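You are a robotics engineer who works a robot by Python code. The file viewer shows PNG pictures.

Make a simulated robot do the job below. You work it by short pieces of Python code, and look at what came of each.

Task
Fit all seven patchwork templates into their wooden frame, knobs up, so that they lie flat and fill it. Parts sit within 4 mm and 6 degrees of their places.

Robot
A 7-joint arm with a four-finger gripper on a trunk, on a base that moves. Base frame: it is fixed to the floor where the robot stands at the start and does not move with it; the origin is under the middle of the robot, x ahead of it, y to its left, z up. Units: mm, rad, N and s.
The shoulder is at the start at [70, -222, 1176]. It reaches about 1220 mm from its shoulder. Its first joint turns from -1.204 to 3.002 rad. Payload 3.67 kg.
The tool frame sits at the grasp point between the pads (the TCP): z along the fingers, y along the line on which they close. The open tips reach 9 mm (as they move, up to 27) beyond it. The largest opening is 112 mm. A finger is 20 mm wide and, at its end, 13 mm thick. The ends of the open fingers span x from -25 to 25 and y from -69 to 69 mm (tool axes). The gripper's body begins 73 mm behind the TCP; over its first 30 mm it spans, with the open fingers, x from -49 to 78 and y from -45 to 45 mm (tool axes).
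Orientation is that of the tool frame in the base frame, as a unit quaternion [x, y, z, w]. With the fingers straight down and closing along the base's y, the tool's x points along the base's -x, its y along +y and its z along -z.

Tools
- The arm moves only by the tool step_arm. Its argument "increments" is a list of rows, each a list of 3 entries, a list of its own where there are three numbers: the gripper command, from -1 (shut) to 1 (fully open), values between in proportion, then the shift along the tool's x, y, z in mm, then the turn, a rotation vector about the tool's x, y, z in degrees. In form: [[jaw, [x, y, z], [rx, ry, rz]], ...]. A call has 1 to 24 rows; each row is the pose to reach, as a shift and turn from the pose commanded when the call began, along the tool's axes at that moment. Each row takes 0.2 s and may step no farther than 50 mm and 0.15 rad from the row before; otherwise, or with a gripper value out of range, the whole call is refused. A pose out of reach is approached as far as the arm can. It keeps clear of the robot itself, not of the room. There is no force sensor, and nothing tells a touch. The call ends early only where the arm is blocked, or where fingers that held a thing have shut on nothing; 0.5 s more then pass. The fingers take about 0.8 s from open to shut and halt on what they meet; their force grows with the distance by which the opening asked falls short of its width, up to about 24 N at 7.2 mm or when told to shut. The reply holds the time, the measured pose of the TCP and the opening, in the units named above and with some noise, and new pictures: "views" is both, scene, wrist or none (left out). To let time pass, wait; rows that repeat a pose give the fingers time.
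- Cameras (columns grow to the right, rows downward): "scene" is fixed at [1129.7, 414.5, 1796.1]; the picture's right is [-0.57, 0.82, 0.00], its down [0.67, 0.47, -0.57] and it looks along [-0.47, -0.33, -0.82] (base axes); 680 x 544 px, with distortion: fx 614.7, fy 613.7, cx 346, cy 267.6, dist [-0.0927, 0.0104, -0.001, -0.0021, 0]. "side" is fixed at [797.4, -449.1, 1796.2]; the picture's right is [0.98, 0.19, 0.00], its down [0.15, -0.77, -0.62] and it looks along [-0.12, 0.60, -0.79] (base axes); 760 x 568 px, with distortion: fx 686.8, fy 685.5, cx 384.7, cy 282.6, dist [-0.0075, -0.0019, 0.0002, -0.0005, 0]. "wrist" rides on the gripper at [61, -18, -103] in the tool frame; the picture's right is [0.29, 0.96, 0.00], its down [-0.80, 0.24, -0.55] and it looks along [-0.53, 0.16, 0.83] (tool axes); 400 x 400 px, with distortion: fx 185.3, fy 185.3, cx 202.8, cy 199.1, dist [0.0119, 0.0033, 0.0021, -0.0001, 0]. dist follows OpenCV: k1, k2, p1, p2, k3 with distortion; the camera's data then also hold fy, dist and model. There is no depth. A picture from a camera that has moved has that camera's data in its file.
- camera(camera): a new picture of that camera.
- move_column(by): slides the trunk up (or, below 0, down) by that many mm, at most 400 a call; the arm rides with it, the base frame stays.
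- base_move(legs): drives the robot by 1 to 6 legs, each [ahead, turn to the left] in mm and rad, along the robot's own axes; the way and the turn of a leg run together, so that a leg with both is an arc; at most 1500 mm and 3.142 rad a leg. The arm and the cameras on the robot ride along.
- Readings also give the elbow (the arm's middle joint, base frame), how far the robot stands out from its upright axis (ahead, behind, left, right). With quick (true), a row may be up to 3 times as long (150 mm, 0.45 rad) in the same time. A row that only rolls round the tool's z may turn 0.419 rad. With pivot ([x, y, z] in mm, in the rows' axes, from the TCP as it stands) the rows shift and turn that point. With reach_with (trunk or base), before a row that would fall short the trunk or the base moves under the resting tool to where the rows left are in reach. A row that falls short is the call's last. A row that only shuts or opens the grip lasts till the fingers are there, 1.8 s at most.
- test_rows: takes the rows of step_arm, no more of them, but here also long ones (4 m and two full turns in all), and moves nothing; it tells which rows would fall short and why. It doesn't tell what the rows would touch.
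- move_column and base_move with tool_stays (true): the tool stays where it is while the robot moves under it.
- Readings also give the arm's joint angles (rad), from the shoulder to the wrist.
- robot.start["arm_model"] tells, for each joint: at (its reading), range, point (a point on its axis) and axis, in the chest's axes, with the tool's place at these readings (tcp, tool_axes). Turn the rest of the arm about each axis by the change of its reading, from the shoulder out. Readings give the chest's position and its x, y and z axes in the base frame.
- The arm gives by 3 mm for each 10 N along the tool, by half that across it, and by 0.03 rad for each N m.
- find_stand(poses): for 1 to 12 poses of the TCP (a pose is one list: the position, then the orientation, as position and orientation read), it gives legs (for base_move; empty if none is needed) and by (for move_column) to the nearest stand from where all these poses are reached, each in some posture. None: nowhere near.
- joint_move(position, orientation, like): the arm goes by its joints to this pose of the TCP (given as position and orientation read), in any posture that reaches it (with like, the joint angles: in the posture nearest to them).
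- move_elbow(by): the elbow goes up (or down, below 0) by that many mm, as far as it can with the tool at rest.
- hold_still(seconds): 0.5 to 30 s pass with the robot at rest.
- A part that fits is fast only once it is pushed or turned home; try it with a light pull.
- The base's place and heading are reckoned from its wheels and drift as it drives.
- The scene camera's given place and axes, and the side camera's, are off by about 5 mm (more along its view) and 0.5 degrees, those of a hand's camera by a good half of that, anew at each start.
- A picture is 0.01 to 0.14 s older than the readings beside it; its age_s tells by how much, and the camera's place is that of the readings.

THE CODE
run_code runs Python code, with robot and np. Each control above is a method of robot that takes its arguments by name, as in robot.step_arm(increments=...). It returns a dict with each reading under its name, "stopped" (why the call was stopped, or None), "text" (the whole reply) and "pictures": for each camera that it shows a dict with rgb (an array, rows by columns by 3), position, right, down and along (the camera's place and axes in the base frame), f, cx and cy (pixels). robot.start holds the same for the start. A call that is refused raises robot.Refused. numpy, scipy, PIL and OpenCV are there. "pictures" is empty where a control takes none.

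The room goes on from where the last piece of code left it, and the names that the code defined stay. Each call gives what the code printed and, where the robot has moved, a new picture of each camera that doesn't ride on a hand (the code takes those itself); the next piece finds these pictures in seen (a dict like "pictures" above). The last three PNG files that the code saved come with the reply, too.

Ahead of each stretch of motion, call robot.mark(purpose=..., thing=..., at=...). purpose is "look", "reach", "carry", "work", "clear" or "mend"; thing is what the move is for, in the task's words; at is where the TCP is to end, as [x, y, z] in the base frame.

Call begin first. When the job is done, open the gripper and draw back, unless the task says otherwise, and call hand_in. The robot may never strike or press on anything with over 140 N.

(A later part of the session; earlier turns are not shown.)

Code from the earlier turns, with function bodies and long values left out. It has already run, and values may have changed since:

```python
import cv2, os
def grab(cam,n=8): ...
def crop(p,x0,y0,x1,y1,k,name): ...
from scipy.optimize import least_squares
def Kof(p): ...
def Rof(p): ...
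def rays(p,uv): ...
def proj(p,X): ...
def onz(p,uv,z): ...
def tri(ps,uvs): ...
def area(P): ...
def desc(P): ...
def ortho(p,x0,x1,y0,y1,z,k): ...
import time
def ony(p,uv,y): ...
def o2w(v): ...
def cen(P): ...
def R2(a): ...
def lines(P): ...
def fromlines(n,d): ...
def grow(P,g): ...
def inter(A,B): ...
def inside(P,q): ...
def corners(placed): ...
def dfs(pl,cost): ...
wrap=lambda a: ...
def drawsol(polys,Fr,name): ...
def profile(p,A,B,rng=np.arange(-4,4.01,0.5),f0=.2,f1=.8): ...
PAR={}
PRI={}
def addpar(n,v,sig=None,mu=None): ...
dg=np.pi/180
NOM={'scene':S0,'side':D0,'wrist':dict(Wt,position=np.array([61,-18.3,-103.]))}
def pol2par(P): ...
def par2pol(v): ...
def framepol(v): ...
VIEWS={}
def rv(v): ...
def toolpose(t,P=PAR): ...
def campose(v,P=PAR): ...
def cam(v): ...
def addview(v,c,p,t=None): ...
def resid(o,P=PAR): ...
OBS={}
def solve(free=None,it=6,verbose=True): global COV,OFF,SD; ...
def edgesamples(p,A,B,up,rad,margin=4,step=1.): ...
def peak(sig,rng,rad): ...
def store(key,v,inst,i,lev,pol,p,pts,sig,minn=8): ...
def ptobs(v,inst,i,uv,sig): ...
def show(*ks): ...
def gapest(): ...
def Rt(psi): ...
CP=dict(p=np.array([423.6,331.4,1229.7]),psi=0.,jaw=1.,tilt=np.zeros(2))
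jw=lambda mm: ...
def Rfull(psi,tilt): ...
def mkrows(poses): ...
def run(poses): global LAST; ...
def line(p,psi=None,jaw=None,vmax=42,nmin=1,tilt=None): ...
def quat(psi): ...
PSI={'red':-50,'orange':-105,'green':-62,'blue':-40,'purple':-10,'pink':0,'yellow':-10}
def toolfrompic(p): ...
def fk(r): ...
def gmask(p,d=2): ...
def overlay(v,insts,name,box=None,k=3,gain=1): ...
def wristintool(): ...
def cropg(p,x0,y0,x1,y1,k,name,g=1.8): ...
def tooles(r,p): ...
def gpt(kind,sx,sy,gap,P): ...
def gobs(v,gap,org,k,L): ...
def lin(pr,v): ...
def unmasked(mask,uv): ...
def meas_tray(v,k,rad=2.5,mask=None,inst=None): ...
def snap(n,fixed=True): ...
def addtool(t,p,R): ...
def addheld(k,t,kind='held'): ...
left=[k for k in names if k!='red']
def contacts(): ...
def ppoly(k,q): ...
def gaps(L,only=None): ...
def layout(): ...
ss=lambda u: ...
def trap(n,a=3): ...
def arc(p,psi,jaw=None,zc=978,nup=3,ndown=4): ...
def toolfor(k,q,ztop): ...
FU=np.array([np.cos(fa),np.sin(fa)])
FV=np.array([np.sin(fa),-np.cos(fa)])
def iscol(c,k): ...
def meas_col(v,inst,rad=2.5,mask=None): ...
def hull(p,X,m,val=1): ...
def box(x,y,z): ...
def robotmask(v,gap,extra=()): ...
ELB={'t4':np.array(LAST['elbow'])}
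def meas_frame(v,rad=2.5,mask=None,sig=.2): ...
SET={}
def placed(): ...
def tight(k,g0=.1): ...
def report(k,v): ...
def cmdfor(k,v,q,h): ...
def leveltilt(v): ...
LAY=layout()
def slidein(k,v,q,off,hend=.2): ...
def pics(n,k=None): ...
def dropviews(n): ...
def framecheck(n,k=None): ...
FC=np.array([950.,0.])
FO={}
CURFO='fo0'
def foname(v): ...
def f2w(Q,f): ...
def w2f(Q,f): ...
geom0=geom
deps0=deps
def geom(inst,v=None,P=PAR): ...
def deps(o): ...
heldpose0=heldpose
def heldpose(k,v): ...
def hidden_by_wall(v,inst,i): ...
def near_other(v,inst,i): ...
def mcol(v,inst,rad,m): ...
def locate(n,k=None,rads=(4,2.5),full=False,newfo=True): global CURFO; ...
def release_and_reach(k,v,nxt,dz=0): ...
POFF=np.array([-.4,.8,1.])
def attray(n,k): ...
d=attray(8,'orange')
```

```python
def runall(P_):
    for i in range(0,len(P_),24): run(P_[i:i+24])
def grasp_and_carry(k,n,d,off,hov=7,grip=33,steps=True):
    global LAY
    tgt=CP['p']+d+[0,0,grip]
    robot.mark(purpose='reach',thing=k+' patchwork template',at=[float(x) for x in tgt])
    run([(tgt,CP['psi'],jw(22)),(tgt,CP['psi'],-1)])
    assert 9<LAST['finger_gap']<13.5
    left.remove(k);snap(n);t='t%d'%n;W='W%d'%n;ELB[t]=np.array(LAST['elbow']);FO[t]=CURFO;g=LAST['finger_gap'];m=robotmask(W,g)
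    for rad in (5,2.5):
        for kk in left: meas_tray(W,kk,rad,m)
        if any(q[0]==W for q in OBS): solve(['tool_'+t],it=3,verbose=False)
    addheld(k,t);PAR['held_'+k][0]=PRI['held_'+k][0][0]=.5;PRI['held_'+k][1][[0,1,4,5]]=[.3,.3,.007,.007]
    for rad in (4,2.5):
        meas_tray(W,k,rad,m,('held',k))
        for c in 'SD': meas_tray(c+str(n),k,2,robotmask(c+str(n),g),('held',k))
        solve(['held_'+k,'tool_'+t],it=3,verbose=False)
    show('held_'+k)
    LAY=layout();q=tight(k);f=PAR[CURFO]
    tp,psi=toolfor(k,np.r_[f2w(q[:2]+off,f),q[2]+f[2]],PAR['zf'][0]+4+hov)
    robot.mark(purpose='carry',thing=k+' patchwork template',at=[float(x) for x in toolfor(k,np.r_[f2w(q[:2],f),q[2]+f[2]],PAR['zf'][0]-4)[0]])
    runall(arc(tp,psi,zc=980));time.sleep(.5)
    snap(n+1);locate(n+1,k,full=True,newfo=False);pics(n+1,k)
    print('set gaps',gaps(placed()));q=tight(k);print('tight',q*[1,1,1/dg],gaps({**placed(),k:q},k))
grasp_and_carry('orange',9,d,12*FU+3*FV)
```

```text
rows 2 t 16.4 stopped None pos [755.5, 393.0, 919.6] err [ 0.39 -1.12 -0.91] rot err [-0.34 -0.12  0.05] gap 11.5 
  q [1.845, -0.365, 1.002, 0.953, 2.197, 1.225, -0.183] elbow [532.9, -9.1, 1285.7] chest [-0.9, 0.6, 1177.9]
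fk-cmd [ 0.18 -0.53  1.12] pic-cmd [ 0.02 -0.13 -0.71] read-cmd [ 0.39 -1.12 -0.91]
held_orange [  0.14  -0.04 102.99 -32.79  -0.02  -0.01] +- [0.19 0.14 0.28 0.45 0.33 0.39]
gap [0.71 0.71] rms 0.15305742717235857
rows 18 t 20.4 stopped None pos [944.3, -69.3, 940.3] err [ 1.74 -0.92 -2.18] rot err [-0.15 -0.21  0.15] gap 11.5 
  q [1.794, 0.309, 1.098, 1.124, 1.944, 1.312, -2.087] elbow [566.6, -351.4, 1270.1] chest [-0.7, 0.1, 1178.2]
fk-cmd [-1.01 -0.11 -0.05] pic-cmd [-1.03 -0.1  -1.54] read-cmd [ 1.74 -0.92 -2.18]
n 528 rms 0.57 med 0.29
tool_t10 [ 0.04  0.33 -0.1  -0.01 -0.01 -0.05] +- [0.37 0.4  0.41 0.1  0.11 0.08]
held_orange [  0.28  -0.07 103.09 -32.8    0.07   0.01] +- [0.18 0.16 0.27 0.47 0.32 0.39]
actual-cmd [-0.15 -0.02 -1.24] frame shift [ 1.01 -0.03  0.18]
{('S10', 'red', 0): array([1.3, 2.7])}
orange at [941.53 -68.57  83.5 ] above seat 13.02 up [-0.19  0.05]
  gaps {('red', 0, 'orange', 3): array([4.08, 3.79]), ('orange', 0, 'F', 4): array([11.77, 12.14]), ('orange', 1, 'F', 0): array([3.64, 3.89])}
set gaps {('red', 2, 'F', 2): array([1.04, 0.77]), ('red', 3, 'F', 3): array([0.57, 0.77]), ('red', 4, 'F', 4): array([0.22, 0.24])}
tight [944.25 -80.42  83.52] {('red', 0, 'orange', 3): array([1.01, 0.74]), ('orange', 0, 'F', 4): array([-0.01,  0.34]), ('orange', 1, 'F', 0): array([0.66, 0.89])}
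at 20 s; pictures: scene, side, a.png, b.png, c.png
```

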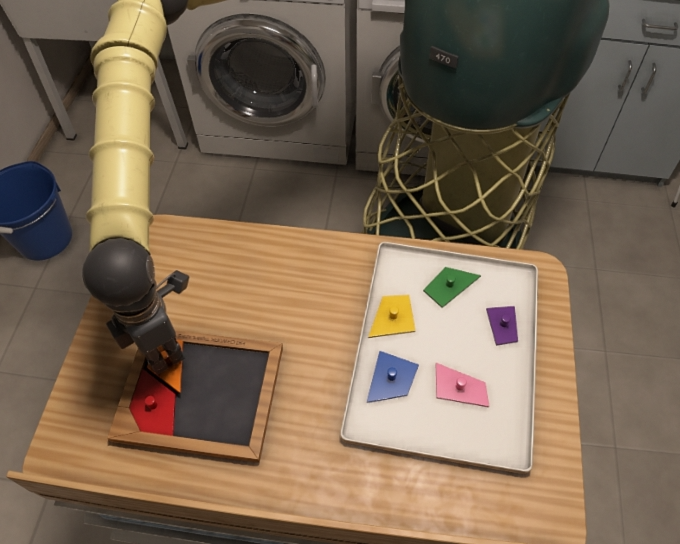

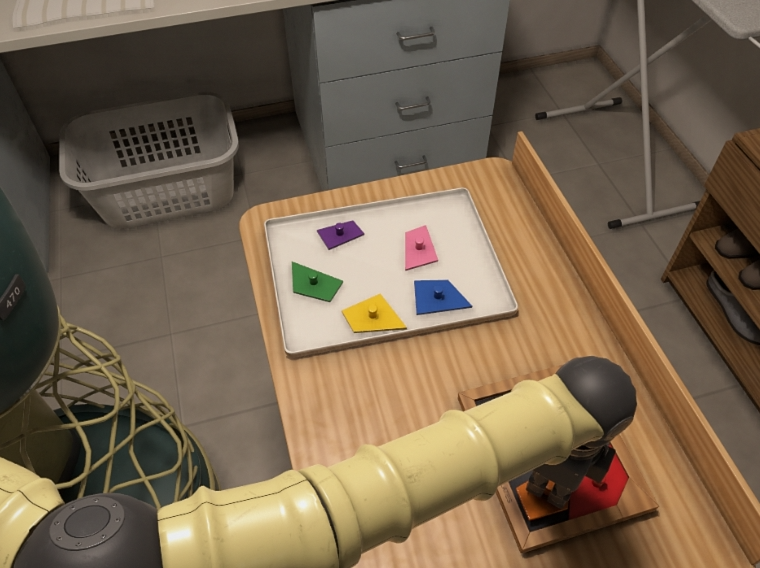

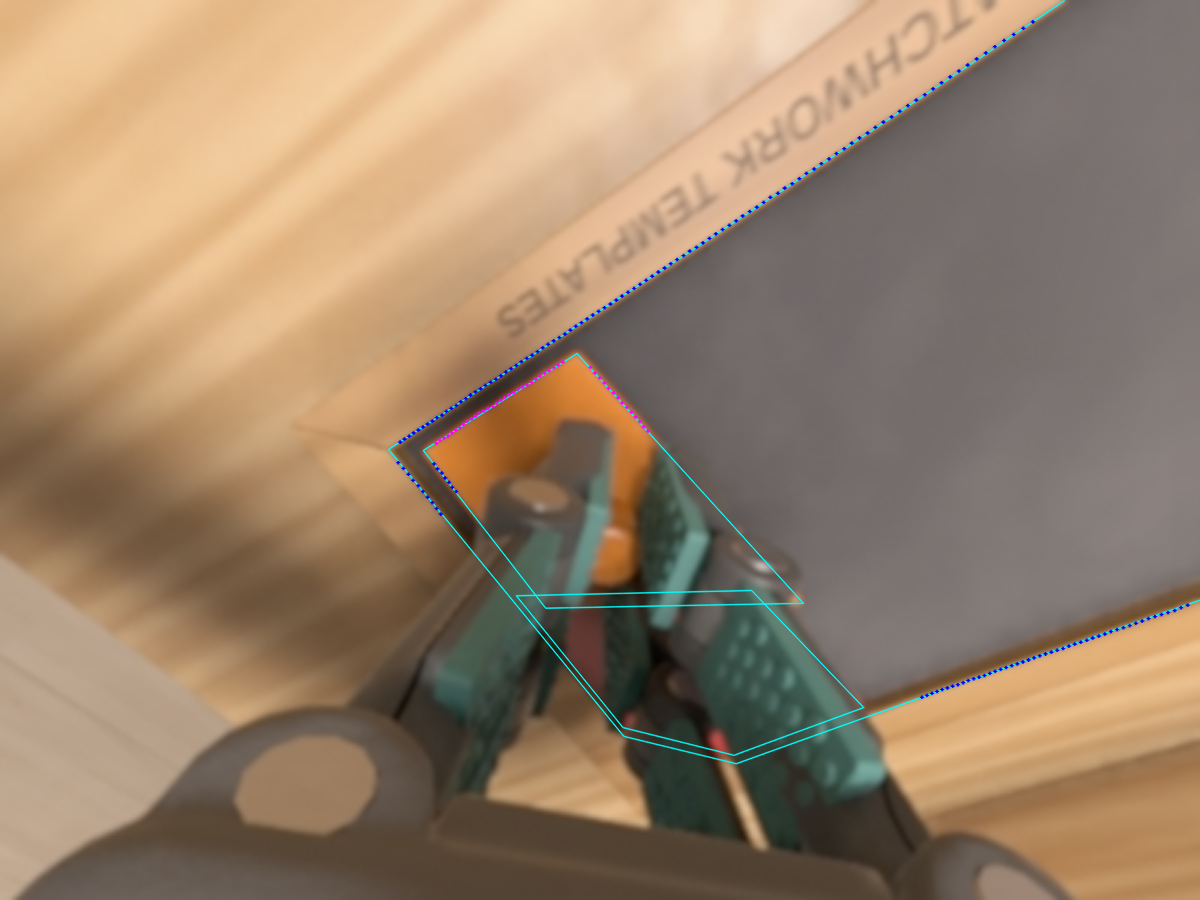

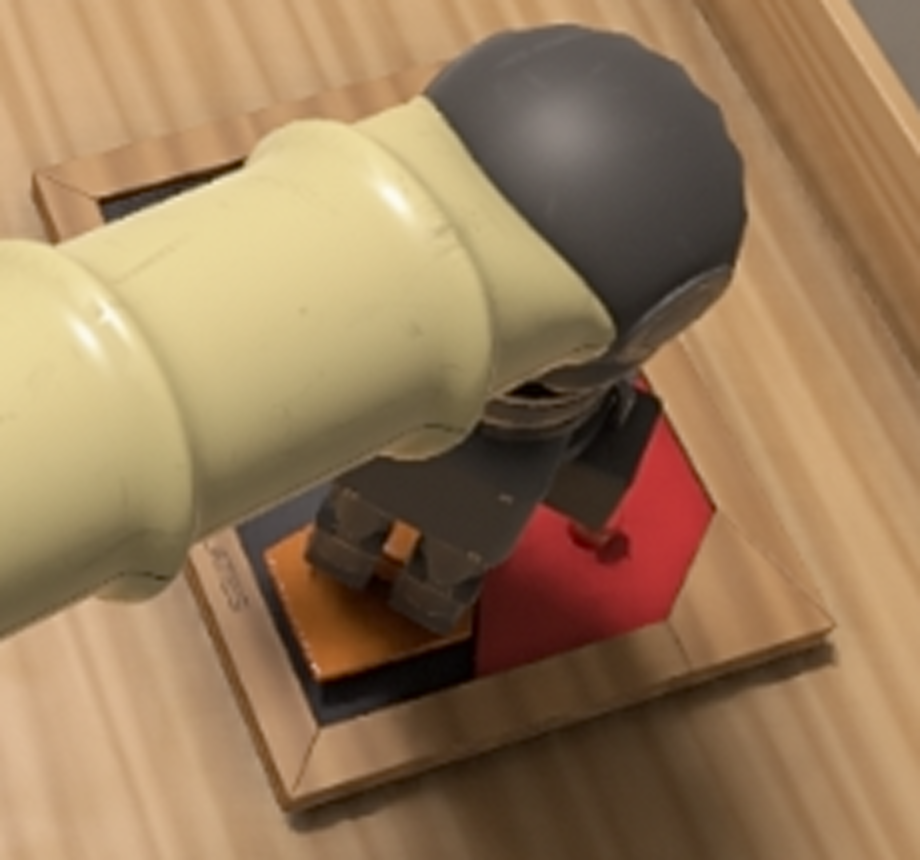

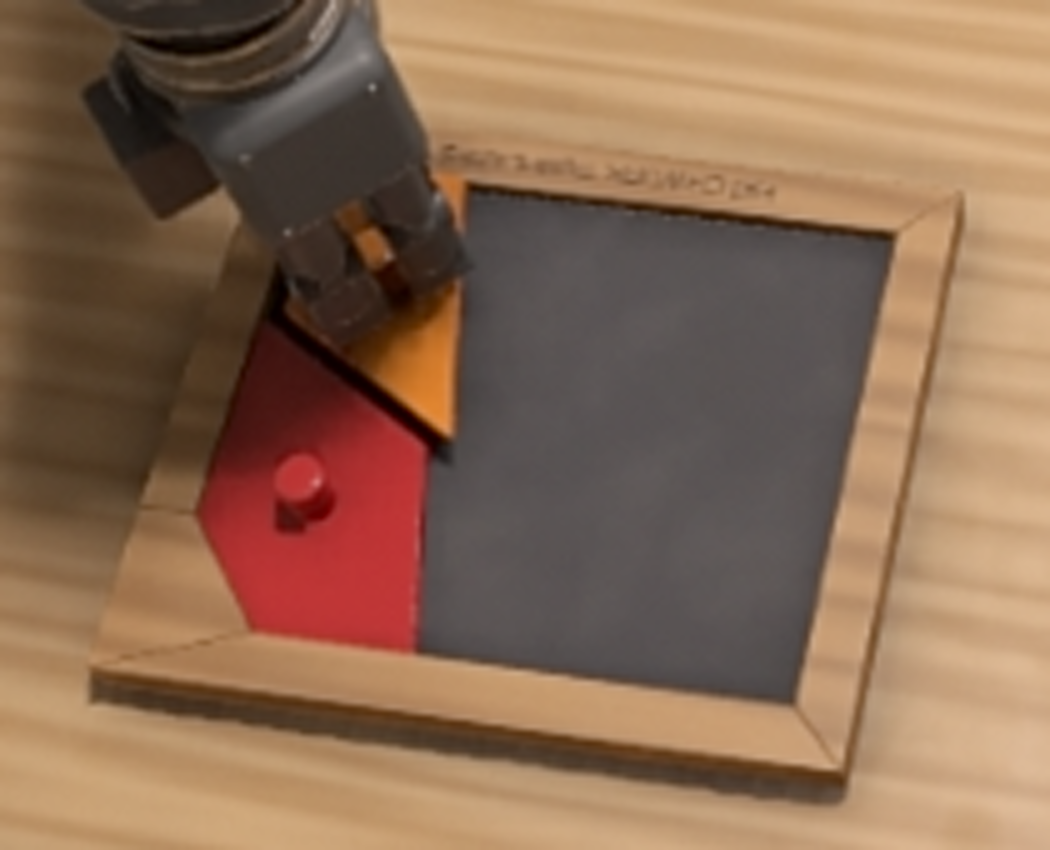

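```python
for c in NOM: addpar('cbias_'+c,[0],.3)
resid1=resid;deps1=deps
def resid(o,P=PAR):
    r=resid1(o,P)
    return r-P['cbias_'+VIEWS[o['v']]['cam']][0]/o['sig'] if o.get('pol')==0 else r
def deps(o): return deps1(o)+(['cbias_'+VIEWS[o['v']]['cam']] if o.get('pol')==0 else [])
solve(it=3);show('cbias_scene','cbias_side','cbias_wrist','dset');print(gaps(placed()));report('orange','W10')
def slidein(k,v,q,off,short,hend=.8):
    p,psi=cmdfor(k,v,q,hend);t=leveltilt(v);o=np.r_[off,0];e=np.r_[short,0];z0=CP['p'][2]-p[2]
    return [(p+o+[0,0,z0*.65],psi,-1,t),(p+o+[0,0,z0*.22],psi,-1,t),(p+e+(o-e)*.92+[0,0,.5],psi,-1,t),(p+e+(o-e)*.55+[0,0,.2],psi,-1,t),(p+e+(o-e)*.18,psi,-1,t),(p+e,psi,-1,t)]
q=tight('orange');P_=slidein('orange','W10',q,12*FU+3*FV,2*FU+.5*FV)
robot.mark(purpose='carry',thing='orange patchwork template',at=[float(x) for x in cmdfor('orange','W10',q,0)[0]])
run(P_);time.sleep(.5);snap(11);locate(11,'orange');pics(11,'orange');print(gaps(placed()))
```

```text
n 528 rms 0.55 med 0.29
cbias_scene [0.16] +- [0.11]
cbias_side [0.21] +- [0.12]
cbias_wrist [-0.11] +- [0.09]
dset [-3.52] +- [0.34]
{('red', 2, 'F', 2): array([0.92, 0.67]), ('red', 3, 'F', 3): array([0.31, 0.49]), ('red', 4, 'F', 4): array([ 0.01, -0.01])}
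orange at [941.44 -68.53  83.45] above seat 13.43 up [-0.19  0.04]
  gaps {('red', 0, 'orange', 3): array([4.47, 4.06]), ('orange', 0, 'F', 4): array([11.86, 12.29]), ('orange', 1, 'F', 0): array([3.58, 3.84])}
rows 6 t 22.0 stopped None pos [945.7, -78.0, 930.3] err [0.69 0.24 0.45] rot err [-0.15 -0.21  0.11] gap 11.5 
  q [1.782, 0.319, 1.094, 1.122, 1.937, 1.302, -2.098] elbow [564.5, -352.4, 1265.0] chest [-0.9, -0.0, 1178.2]
fk-cmd [-1.78 -0.11  1.34] pic-cmd [-0.44 -0.87  0.85] read-cmd [0.69 0.24 0.45]
tool_t11 [-0.42  0.33 -0.37 -0.03  0.01 -0.02] +- [0.24 0.38 0.34 0.11 0.11 0.1 ]
held_orange [  0.27  -0.1  103.06 -32.65   0.18   0.06] +- [0.09 0.08 0.19 0.24 0.26 0.38]
actual-cmd [-1.06  0.1   0.55] frame shift [ 1.   -0.01  0.2 ]
{}
orange at [943.01 -78.37  83.49] above seat 2.49 up [-0.2  -0.05]
  gaps {('red', 0, 'orange', 3): array([2.58, 2.25]), ('orange', 0, 'F', 4): array([2.4 , 2.79]), ('orange', 1, 'F', 0): array([0.49, 0.72])}
{('red', 2, 'F', 2): array([0.91, 0.68]), ('red', 3, 'F', 3): array([0.27, 0.47]), ('red', 4, 'F', 4): array([-0.04, -0.03])}
at 22 s; pictures: scene, side, a.png, b.png, c.png
```

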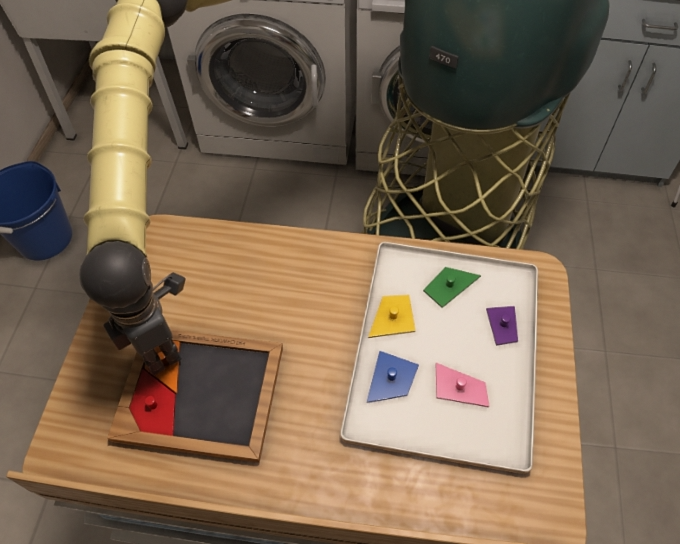

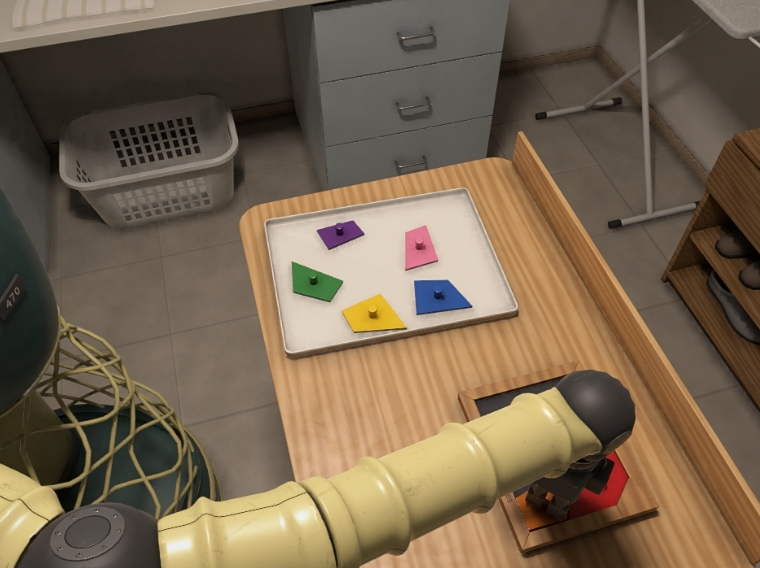

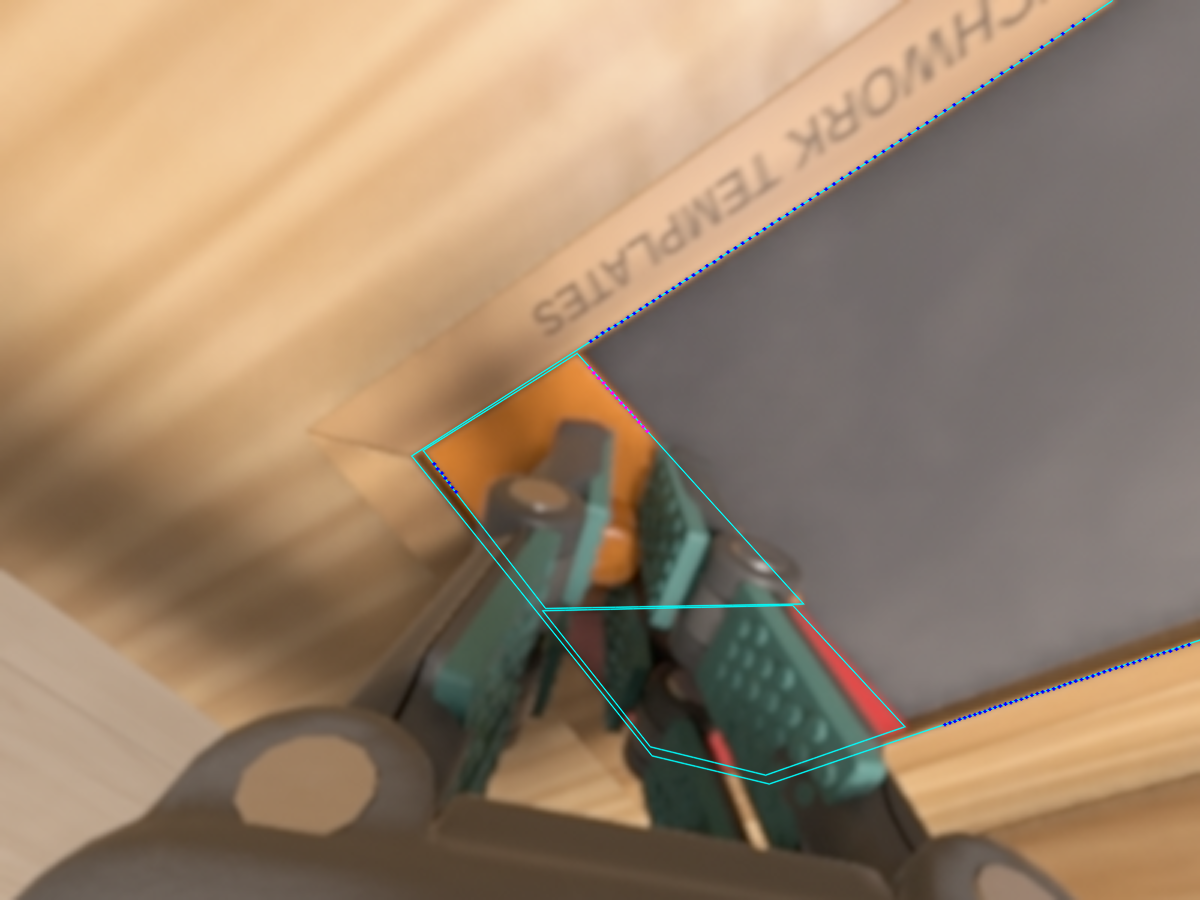

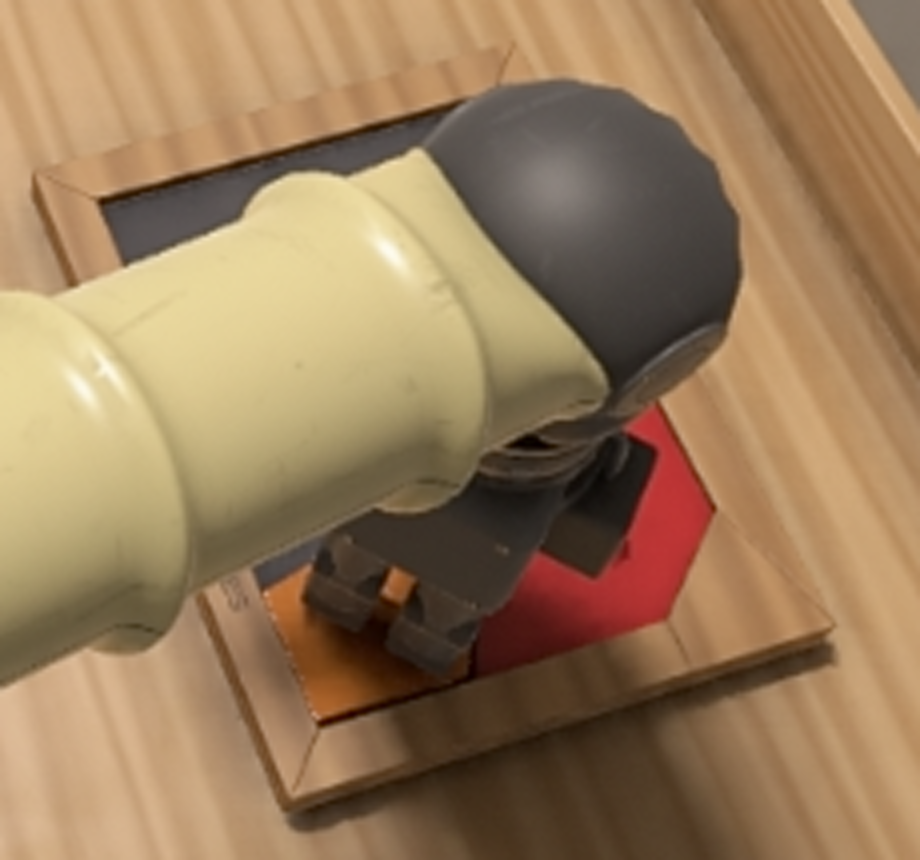

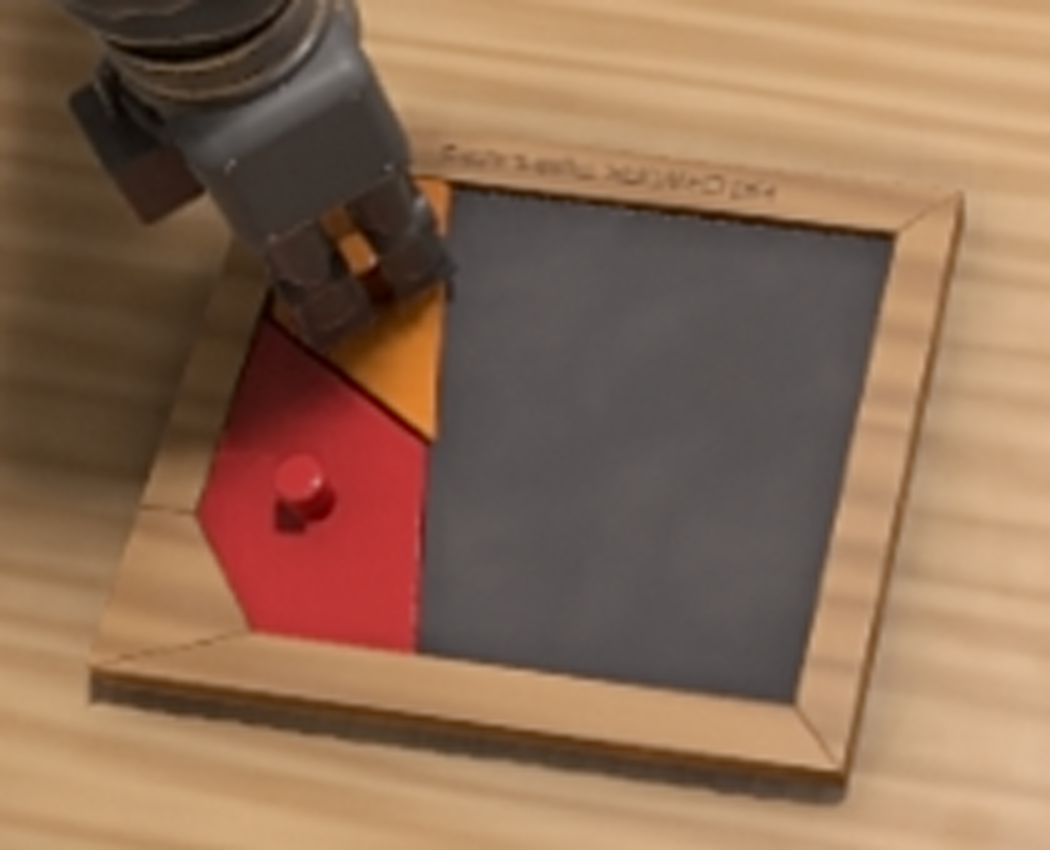

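```python
def home(k,n,extra=(0,0),h=.2,q=None):
    q=tight(k) if q is None else q
    p,psi=cmdfor(k,'W%d'%n,q+np.r_[extra,0],h);print('move',p-CP['p'],psi-CP['psi'])
    robot.mark(purpose='carry',thing=k+' patchwork template',at=[float(x) for x in p])
    run([(CP['p']+.65*(p-CP['p']),psi,-1),(p,psi,-1)]);time.sleep(.5)
    snap(n+1);locate(n+1,k);pics(n+1,k);print('set',gaps(placed()))
home('orange',11,-.1*FU)
```

```text
move [ 1.4  -2.12 -2.29] -0.005563555655001551
rows 2 t 22.6 stopped None pos [945.0, -79.7, 926.4] err [-1.42  0.66 -1.16] rot err [-0.15 -0.21  0.12] gap 11.5 
  q [1.778, 0.319, 1.094, 1.119, 1.936, 1.3, -2.1] elbow [568.0, -354.4, 1262.8] chest [-1.0, -0.0, 1178.2]
fk-cmd [-2.62  1.16  0.66] pic-cmd [-1.29 -0.16 -0.09] read-cmd [-1.42  0.66 -1.16]
tool_t12 [ 0.33  0.38  0.87  0.02 -0.02 -0.03] +- [0.24 0.36 0.34 0.11 0.11 0.1 ]
held_orange [  0.29  -0.12 103.1  -32.65   0.28   0.1 ] +- [0.08 0.08 0.17 0.23 0.25 0.38]
actual-cmd [-1.53  0.99  0.76] frame shift [ 0.99 -0.02  0.2 ]
{}
orange at [943.97 -79.6   83.49] above seat 0.42 up [-0.2  -0.19]
  gaps {('red', 0, 'orange', 3): array([1.57, 1.27]), ('orange', 0, 'F', 4): array([0.87, 1.26]), ('orange', 1, 'F', 0): array([0.79, 1.02])}
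set {('red', 2, 'F', 2): array([0.9 , 0.69]), ('red', 3, 'F', 3): array([0.24, 0.46]), ('red', 4, 'F', 4): array([-0.08, -0.04])}
at 23 s; pictures: scene, side, a.png, b.png, c.png
```

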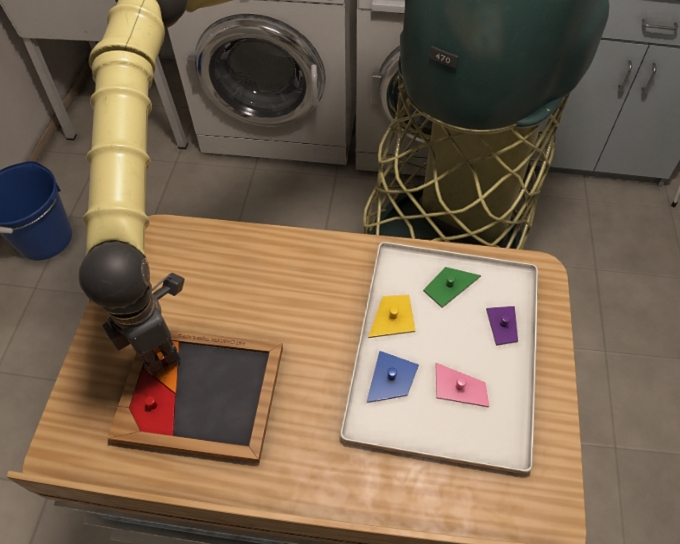

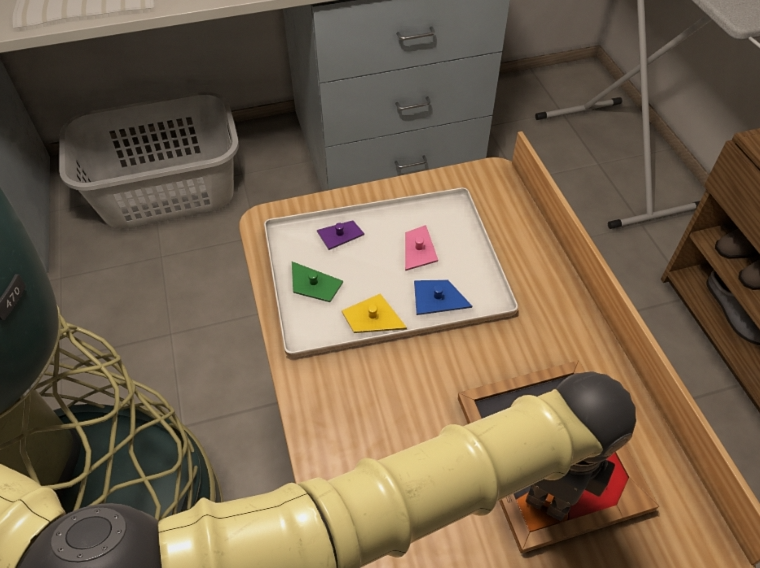

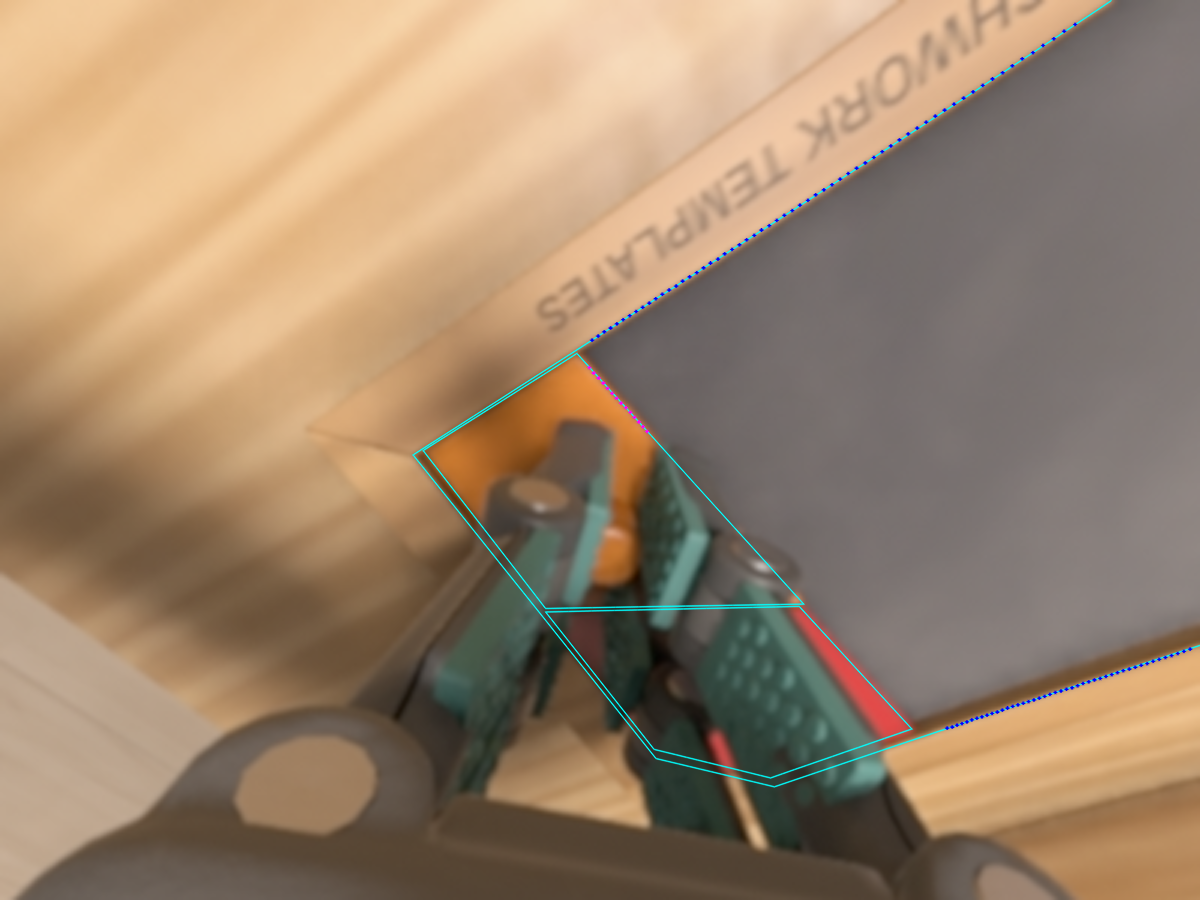

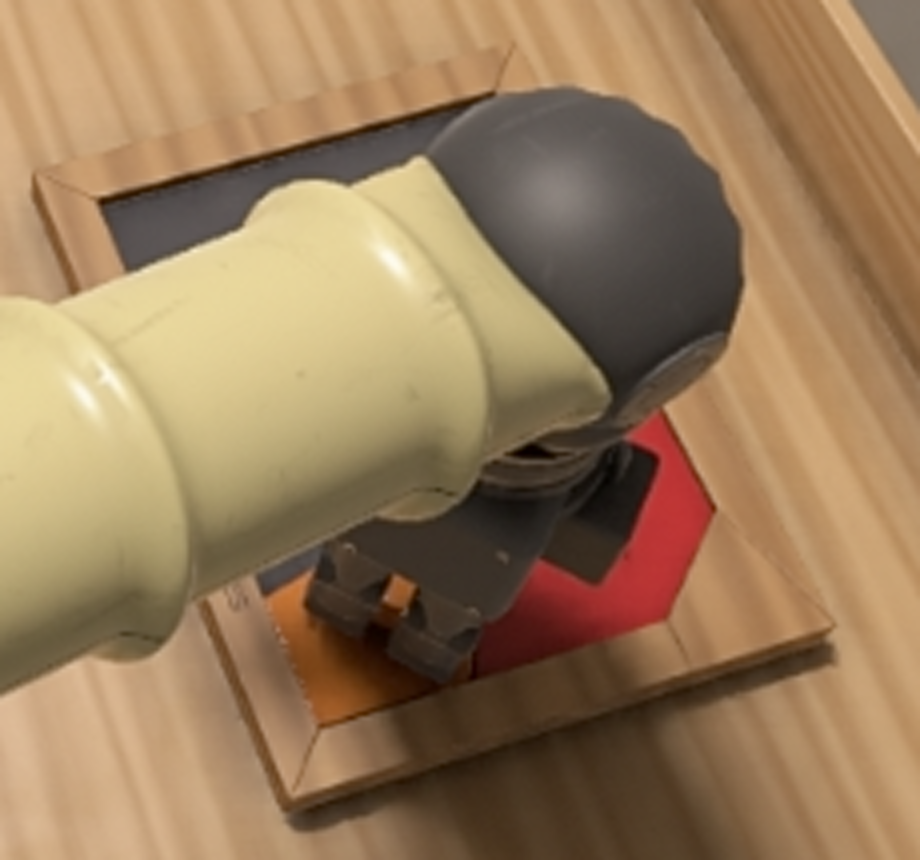

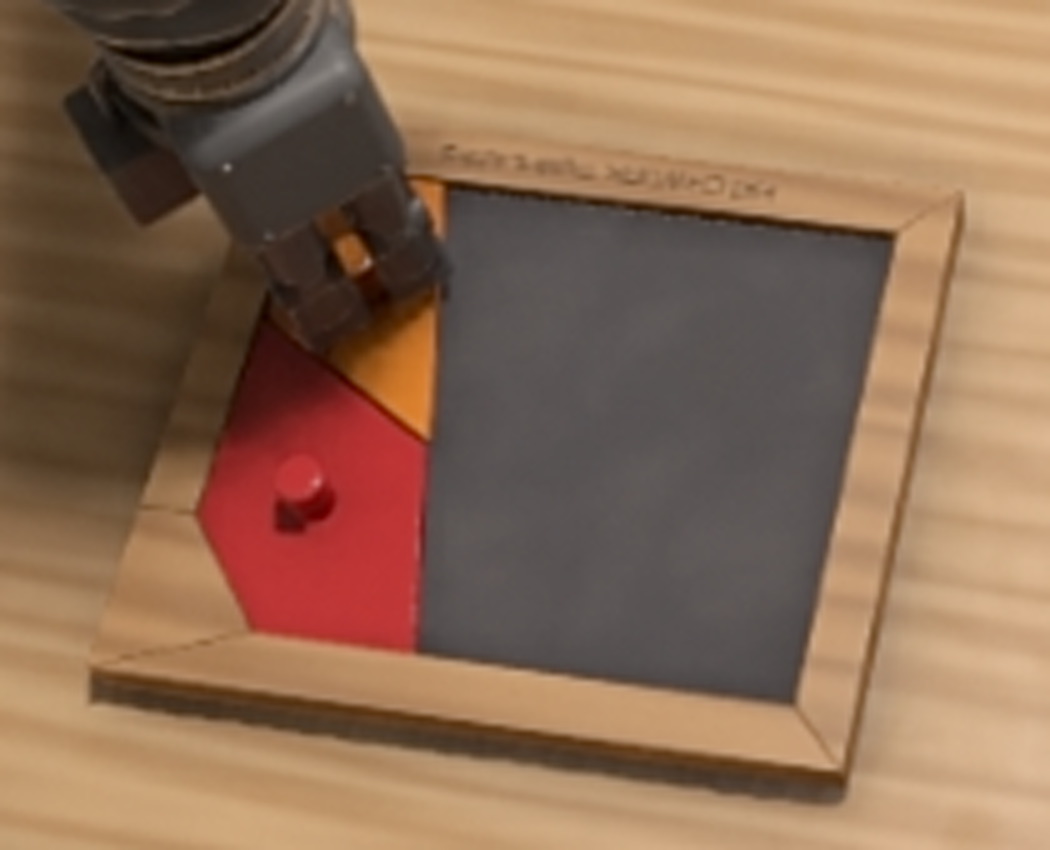

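```python
POFF=np.array([.3,0,.2]);PSI['purple']=0
release_and_reach('orange','W12','purple');time.sleep(.5)
snap(13);d=attray(13,'purple')
```

```text
rows 1 t 23.1 stopped None pos [944.7, -79.3, 926.1] err [-1.72  1.06 -1.46] rot err [-0.15 -0.21  0.12] gap 26.4 
  q [1.778, 0.319, 1.094, 1.119, 1.936, 1.299, -2.1] elbow [567.7, -352.7, 1263.3] chest [-1.1, 0.2, 1178.2]
rows 20 t 27.5 stopped None pos [563.5, 345.3, 920.5] err [0.52 0.98 0.44] rot err [0.11 0.   0.  ] gap 30.0 
  q [1.897, -0.169, 1.196, 1.595, 1.909, 1.152, -1.511] elbow [553.8, -101.2, 1328.6] chest [-1.0, 0.5, 1177.5]
fk-cmd [-0.82  1.58  2.68] pic-cmd [-0.48 -0.39  0.1 ] read-cmd [0.52 0.98 0.44]
n 626 rms 0.56 med 0.29
tool_t13 [ 0.3  -0.58 -0.63  0.   -0.01  0.01] +- [0.36 0.36 0.37 0.11 0.11 0.08]
actual-cmd [-0.02  0.23  0.6 ] frame shift [ 0.95 -0.1   0.14]
{('S13', 'red', 0): array([2.1, 2.1]), ('D13', 'F', 4): array([-0.3,  2.1])}
knob-tool [  0.26  -0.08 -33.36] in tool [-0.2  -0.15 33.36]
set gaps {('red', 0, 'orange', 3): array([1.88, 1.66]), ('red', 2, 'F', 2): array([1.22, 1.04]), ('red', 3, 'F', 3): array([0.5 , 0.75]), ('red', 4, 'F', 4): array([-0.05,  0.03]), ('orange', 0, 'F', 4): array([0.98, 1.46]), ('orange', 1, 'F', 0): array([0.08, 0.36])}
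zf [898.71   0.     0.  ] +- [0.47 0.   0.  ]
dset [-3.43] +- [0.31]
set_red [1008.72  -40.54   30.89] +- [0.4  0.44 0.32]
set_orange [943.4  -79.87  83.51] +- [0.47 0.51 0.42]
at 28 s; pictures: scene, side, a.png, b.png, c.png
```

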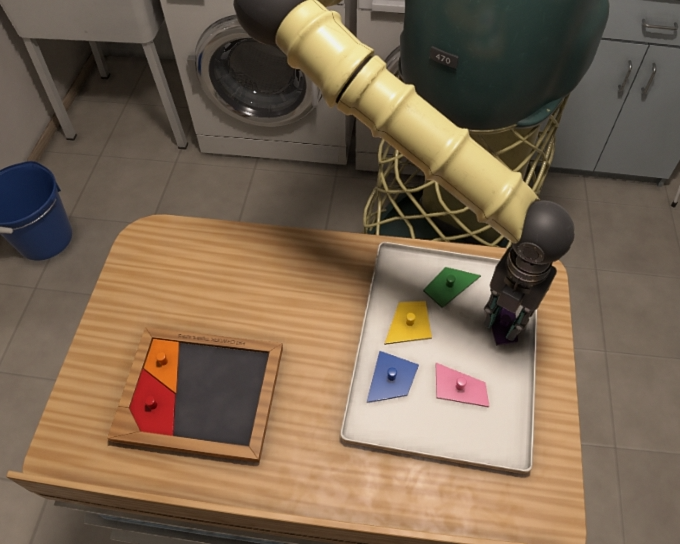

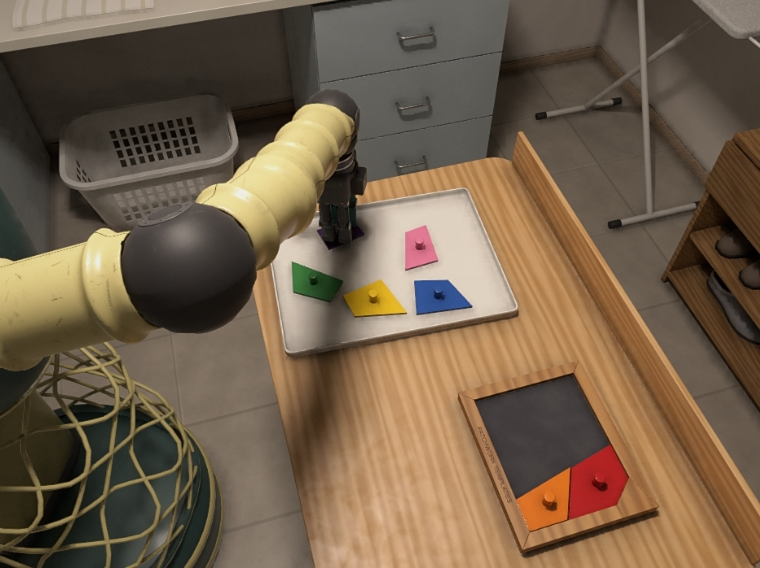

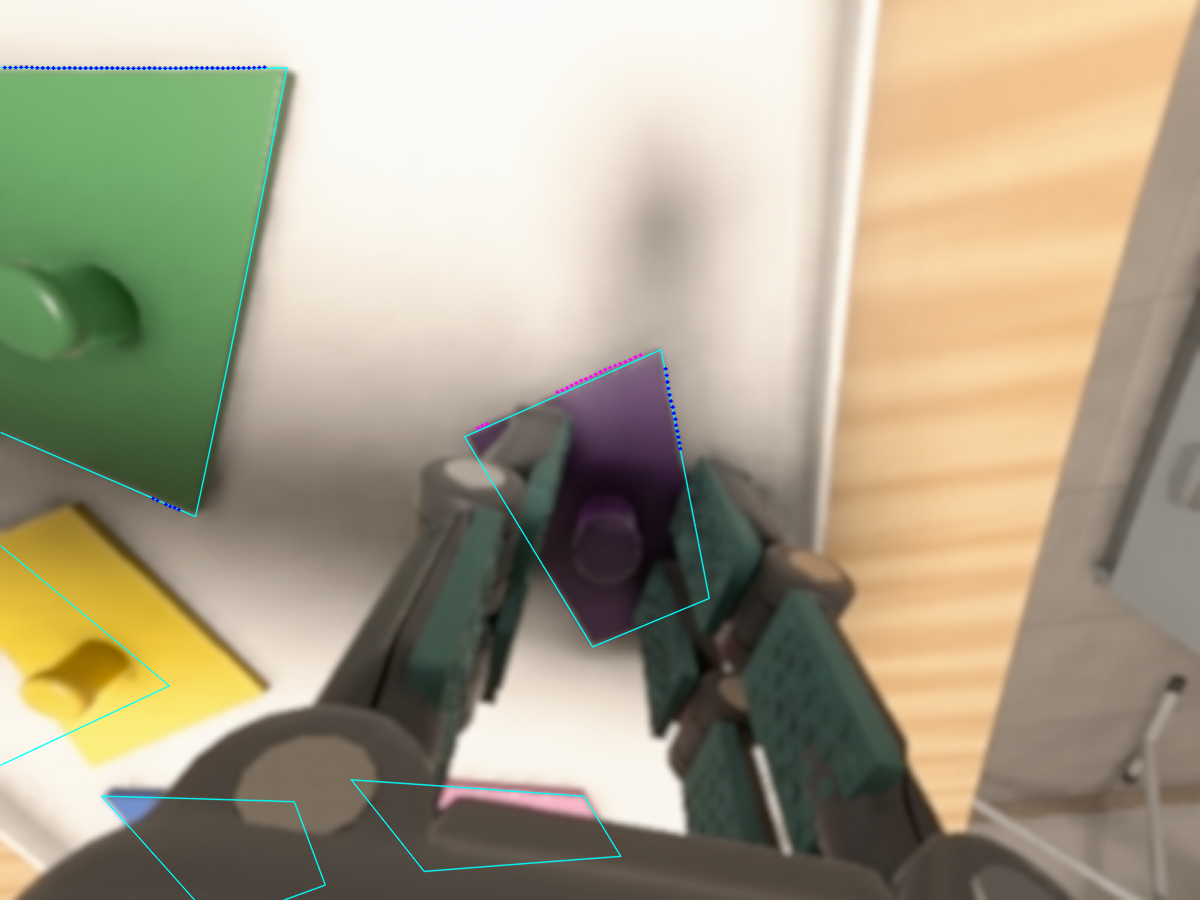

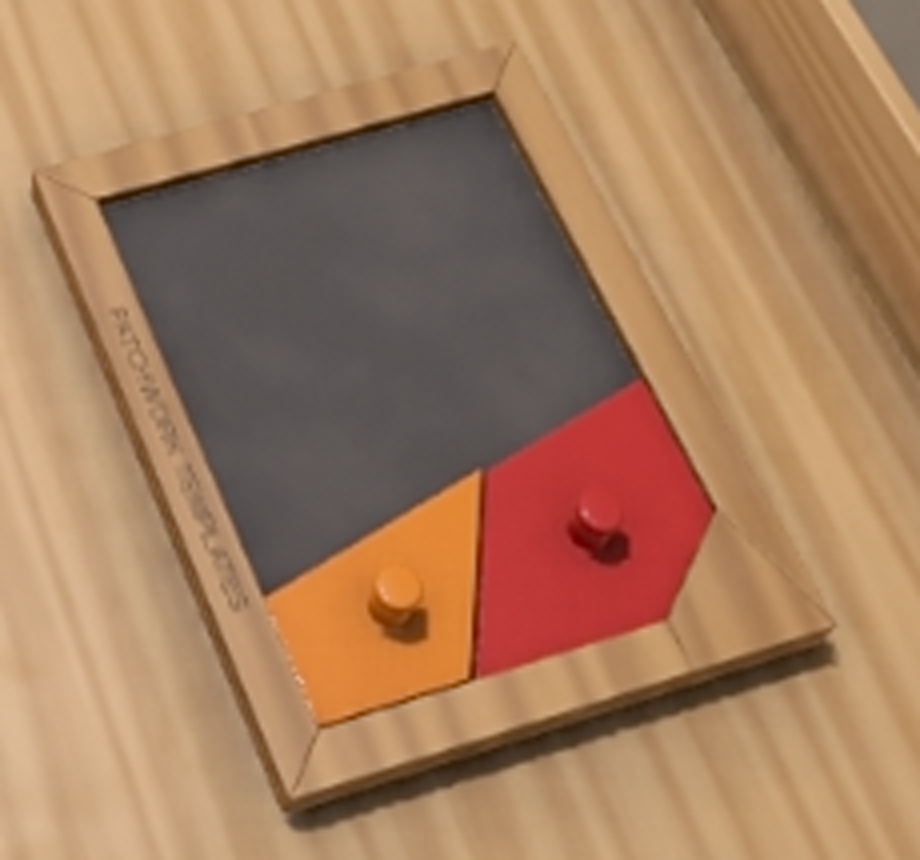

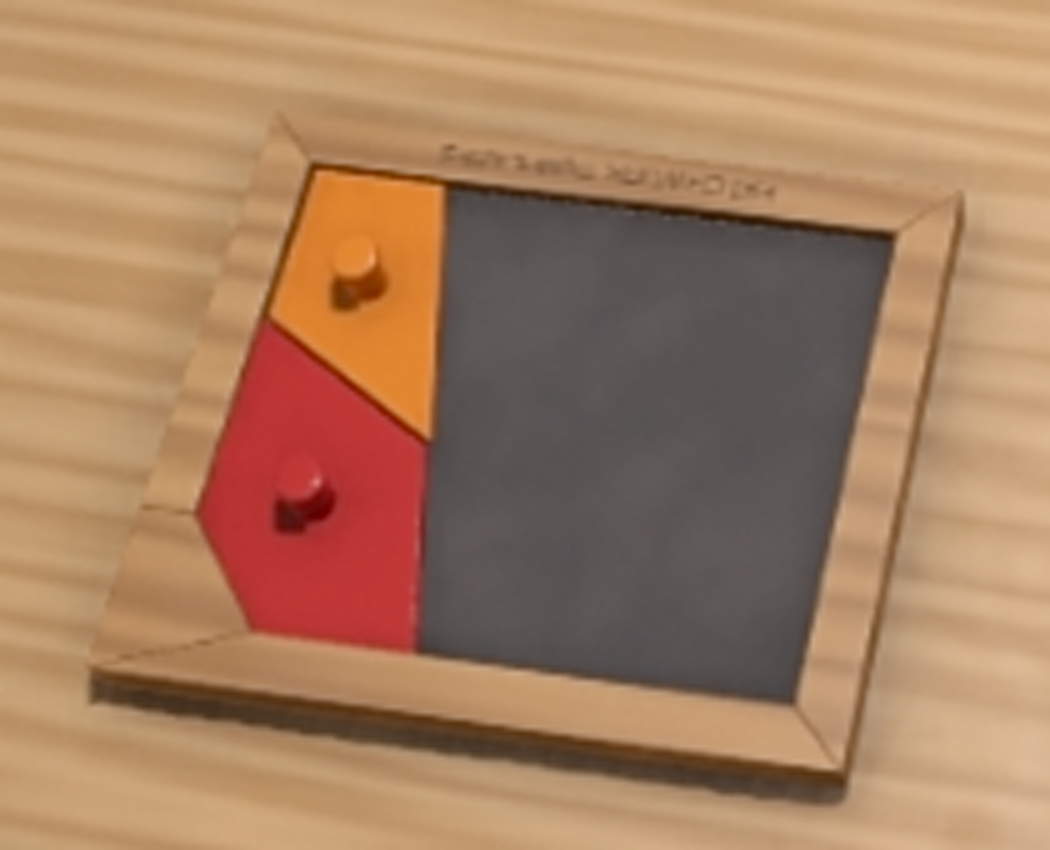

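```python
geom2=geom;deps2=deps
def geom(inst,v=None,P=PAR):
    if inst[0].startswith('trayold'):
        q=P[inst[0]+'_'+inst[1]];Q=par2pol(P['sh_'+inst[1]])@R2(q[2]).T+q[:2];return np.c_[Q,P['ztray'][0]+(Q-[650,280])@P['ztray'][1:]],np.array([0,0,1.])
    return geom2(inst,v,P)
def deps(o): return deps2(o)+(['ztray'] if o['inst'][0].startswith('trayold') else [])
NOLD=0
def retire(kind,k):
    "the piece has moved: keep its old observations under another name"
    global NOLD
    NOLD+=1;new='%sold%d'%(kind,NOLD);PAR[new+'_'+k]=PAR[kind+'_'+k].copy();PRI[new+'_'+k]=PRI[kind+'_'+k]
    for key in [q for q,o in OBS.items() if o.get('inst')==(kind,k)]:
        o=OBS.pop(key);o['inst']=(new,k);OBS[key[0],o['inst'],key[2]]=o
def findtray(v,k):
    im=ortho(cam(v),440,880,60,520,PAR['ztray'][0],2);m=iscol(im.astype(float),k).astype(np.uint8)
    nl,lab,st,ce=cv2.connectedComponentsWithStats(m);j=1+st[1:,4].argmax();c=cv2.findContours((lab==j).astype(np.uint8),cv2.RETR_EXTERNAL,cv2.CHAIN_APPROX_NONE)[0][0][:,0]
    X=np.c_[440+c[:,0]/2,520-c[:,1]/2];n_,d_=lines(par2pol(PAR['sh_'+k]))
    f=lambda q:(((X-q[:2])@R2(q[2]))@n_.T-d_).max(1)-q[3]
    r=min((least_squares(f,np.r_[cen(X),a,0],loss='soft_l1') for a in np.arange(-3,3.1,.5)),key=lambda r:r.cost);return np.r_[r.x[:2],wrap(r.x[2])],r.fun.std()
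def checktray(n,ks=None):
    g=LAST['finger_gap'];ms={c:robotmask(c+str(n),g) for c in 'SD'}
    for k in ks or left:
        q,e=min((findtray(c+str(n),k) for c in 'SD'),key=lambda x:x[1]);dq=q-PAR['tray_'+k];print('tray',k,dq*[1,1,1/dg],round(e,2))
        if e<1 and (np.linalg.norm(dq[:2])>2 or abs(dq[2])>2*dg):
            for key in [x for x in OBS if x[0] in('W%d'%n,'S%d'%n,'D%d'%n) and x[1]==('tray',k)]: del OBS[key]
            retire('tray',k);addpar('tray_'+k,q,[5,5,.1])
            for _ in range(2):
                for c in 'SD': meas_tray(c+str(n),k,2,ms[c])
                solve(['tray_'+k],it=3,verbose=False)
            print('  MOVED');show('tray_'+k)
checktray(13,[k for k in left if k!='purple'])
```

```text
tray green [-1.66  0.   -1.29] 2.54
tray yellow [-4.87 28.82 -1.39] 0.44
  MOVED
tray_yellow [650.83 210.55  -0.69] +- [0.17 0.13 0.27]
tray blue [ 0.46 -0.91 -0.36] 0.34
tray pink [ 0.16  0.28 -0.21] 0.27
at 28 s; pictures: none, as the robot has not moved
```

```python
grasp_and_carry('purple',14,d,6*FU-4*FV)
```

```text
rows 2 t 28.5 stopped None pos [565.6, 345.1, 920.3] err [2.36 0.86 0.59] rot err [0.11 0.   0.  ] gap 11.6 
  q [1.895, -0.168, 1.194, 1.595, 1.909, 1.152, -1.513] elbow [555.2, -101.9, 1323.7] chest [-1.1, 0.4, 1177.4]
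fk-cmd [-0.65  0.32  1.29] pic-cmd [ 1.53 -0.47  1.18] read-cmd [2.36 0.86 0.59]
held_purple [  0.37   0.07  -1.46 -33.34  -0.01  -0.01] +- [0.14 0.16 0.31 0.64 0.4  0.4 ]
gap [0.76 0.76] rms 0.16019693991442724
rows 18 t 32.5 stopped None pos [989.8, 43.1, 943.5] err [1.32 0.5  0.45] rot err [-0.49 -0.31 -0.26] gap 11.0 
  q [1.766, 0.019, 0.981, 0.761, 2.135, 1.335, -0.913] elbow [585.6, -201.5, 1256.6] chest [-0.8, 0.3, 1177.5]
fk-cmd [-0.74  1.2   0.81] pic-cmd [0.92 0.61 1.72] read-cmd [1.32 0.5  0.45]
n 678 rms 0.55 med 0.28
tool_t15 [-0.12 -0.18 -0.69  0.    0.01 -0.02] +- [0.32 0.33 0.34 0.1  0.09 0.08]
held_purple [  0.37   0.03  -1.52 -33.11  -0.04  -0.01] +- [0.17 0.19 0.38 0.59 0.4  0.4 ]
actual-cmd [0.26 0.64 0.29] frame shift [ 0.95 -0.08  0.15]
{}
purple at [988.05  42.61 -94.2 ] above seat 14.97 up [-0.21  0.42]
  gaps {('red', 1, 'purple', 2): array([7.01, 6.89]), ('purple', 1, 'F', 2): array([3.54, 3.86])}
set gaps {('red', 0, 'orange', 3): array([1.78, 1.59]), ('red', 2, 'F', 2): array([1.36, 1.18]), ('red', 3, 'F', 3): array([0.57, 0.82]), ('red', 4, 'F', 4): array([-0.08, -0.  ]), ('orange', 0, 'F', 4): array([0.96, 1.44]), ('orange', 1, 'F', 0): array([0.06, 0.33])}
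tight [994.08  38.77 -93.95] {('red', 1, 'purple', 2): array([0.1 , 0.13]), ('purple', 1, 'F', 2): array([0.1 , 0.12])}
at 33 s; pictures: scene, side, a.png, b.png, c.png
```

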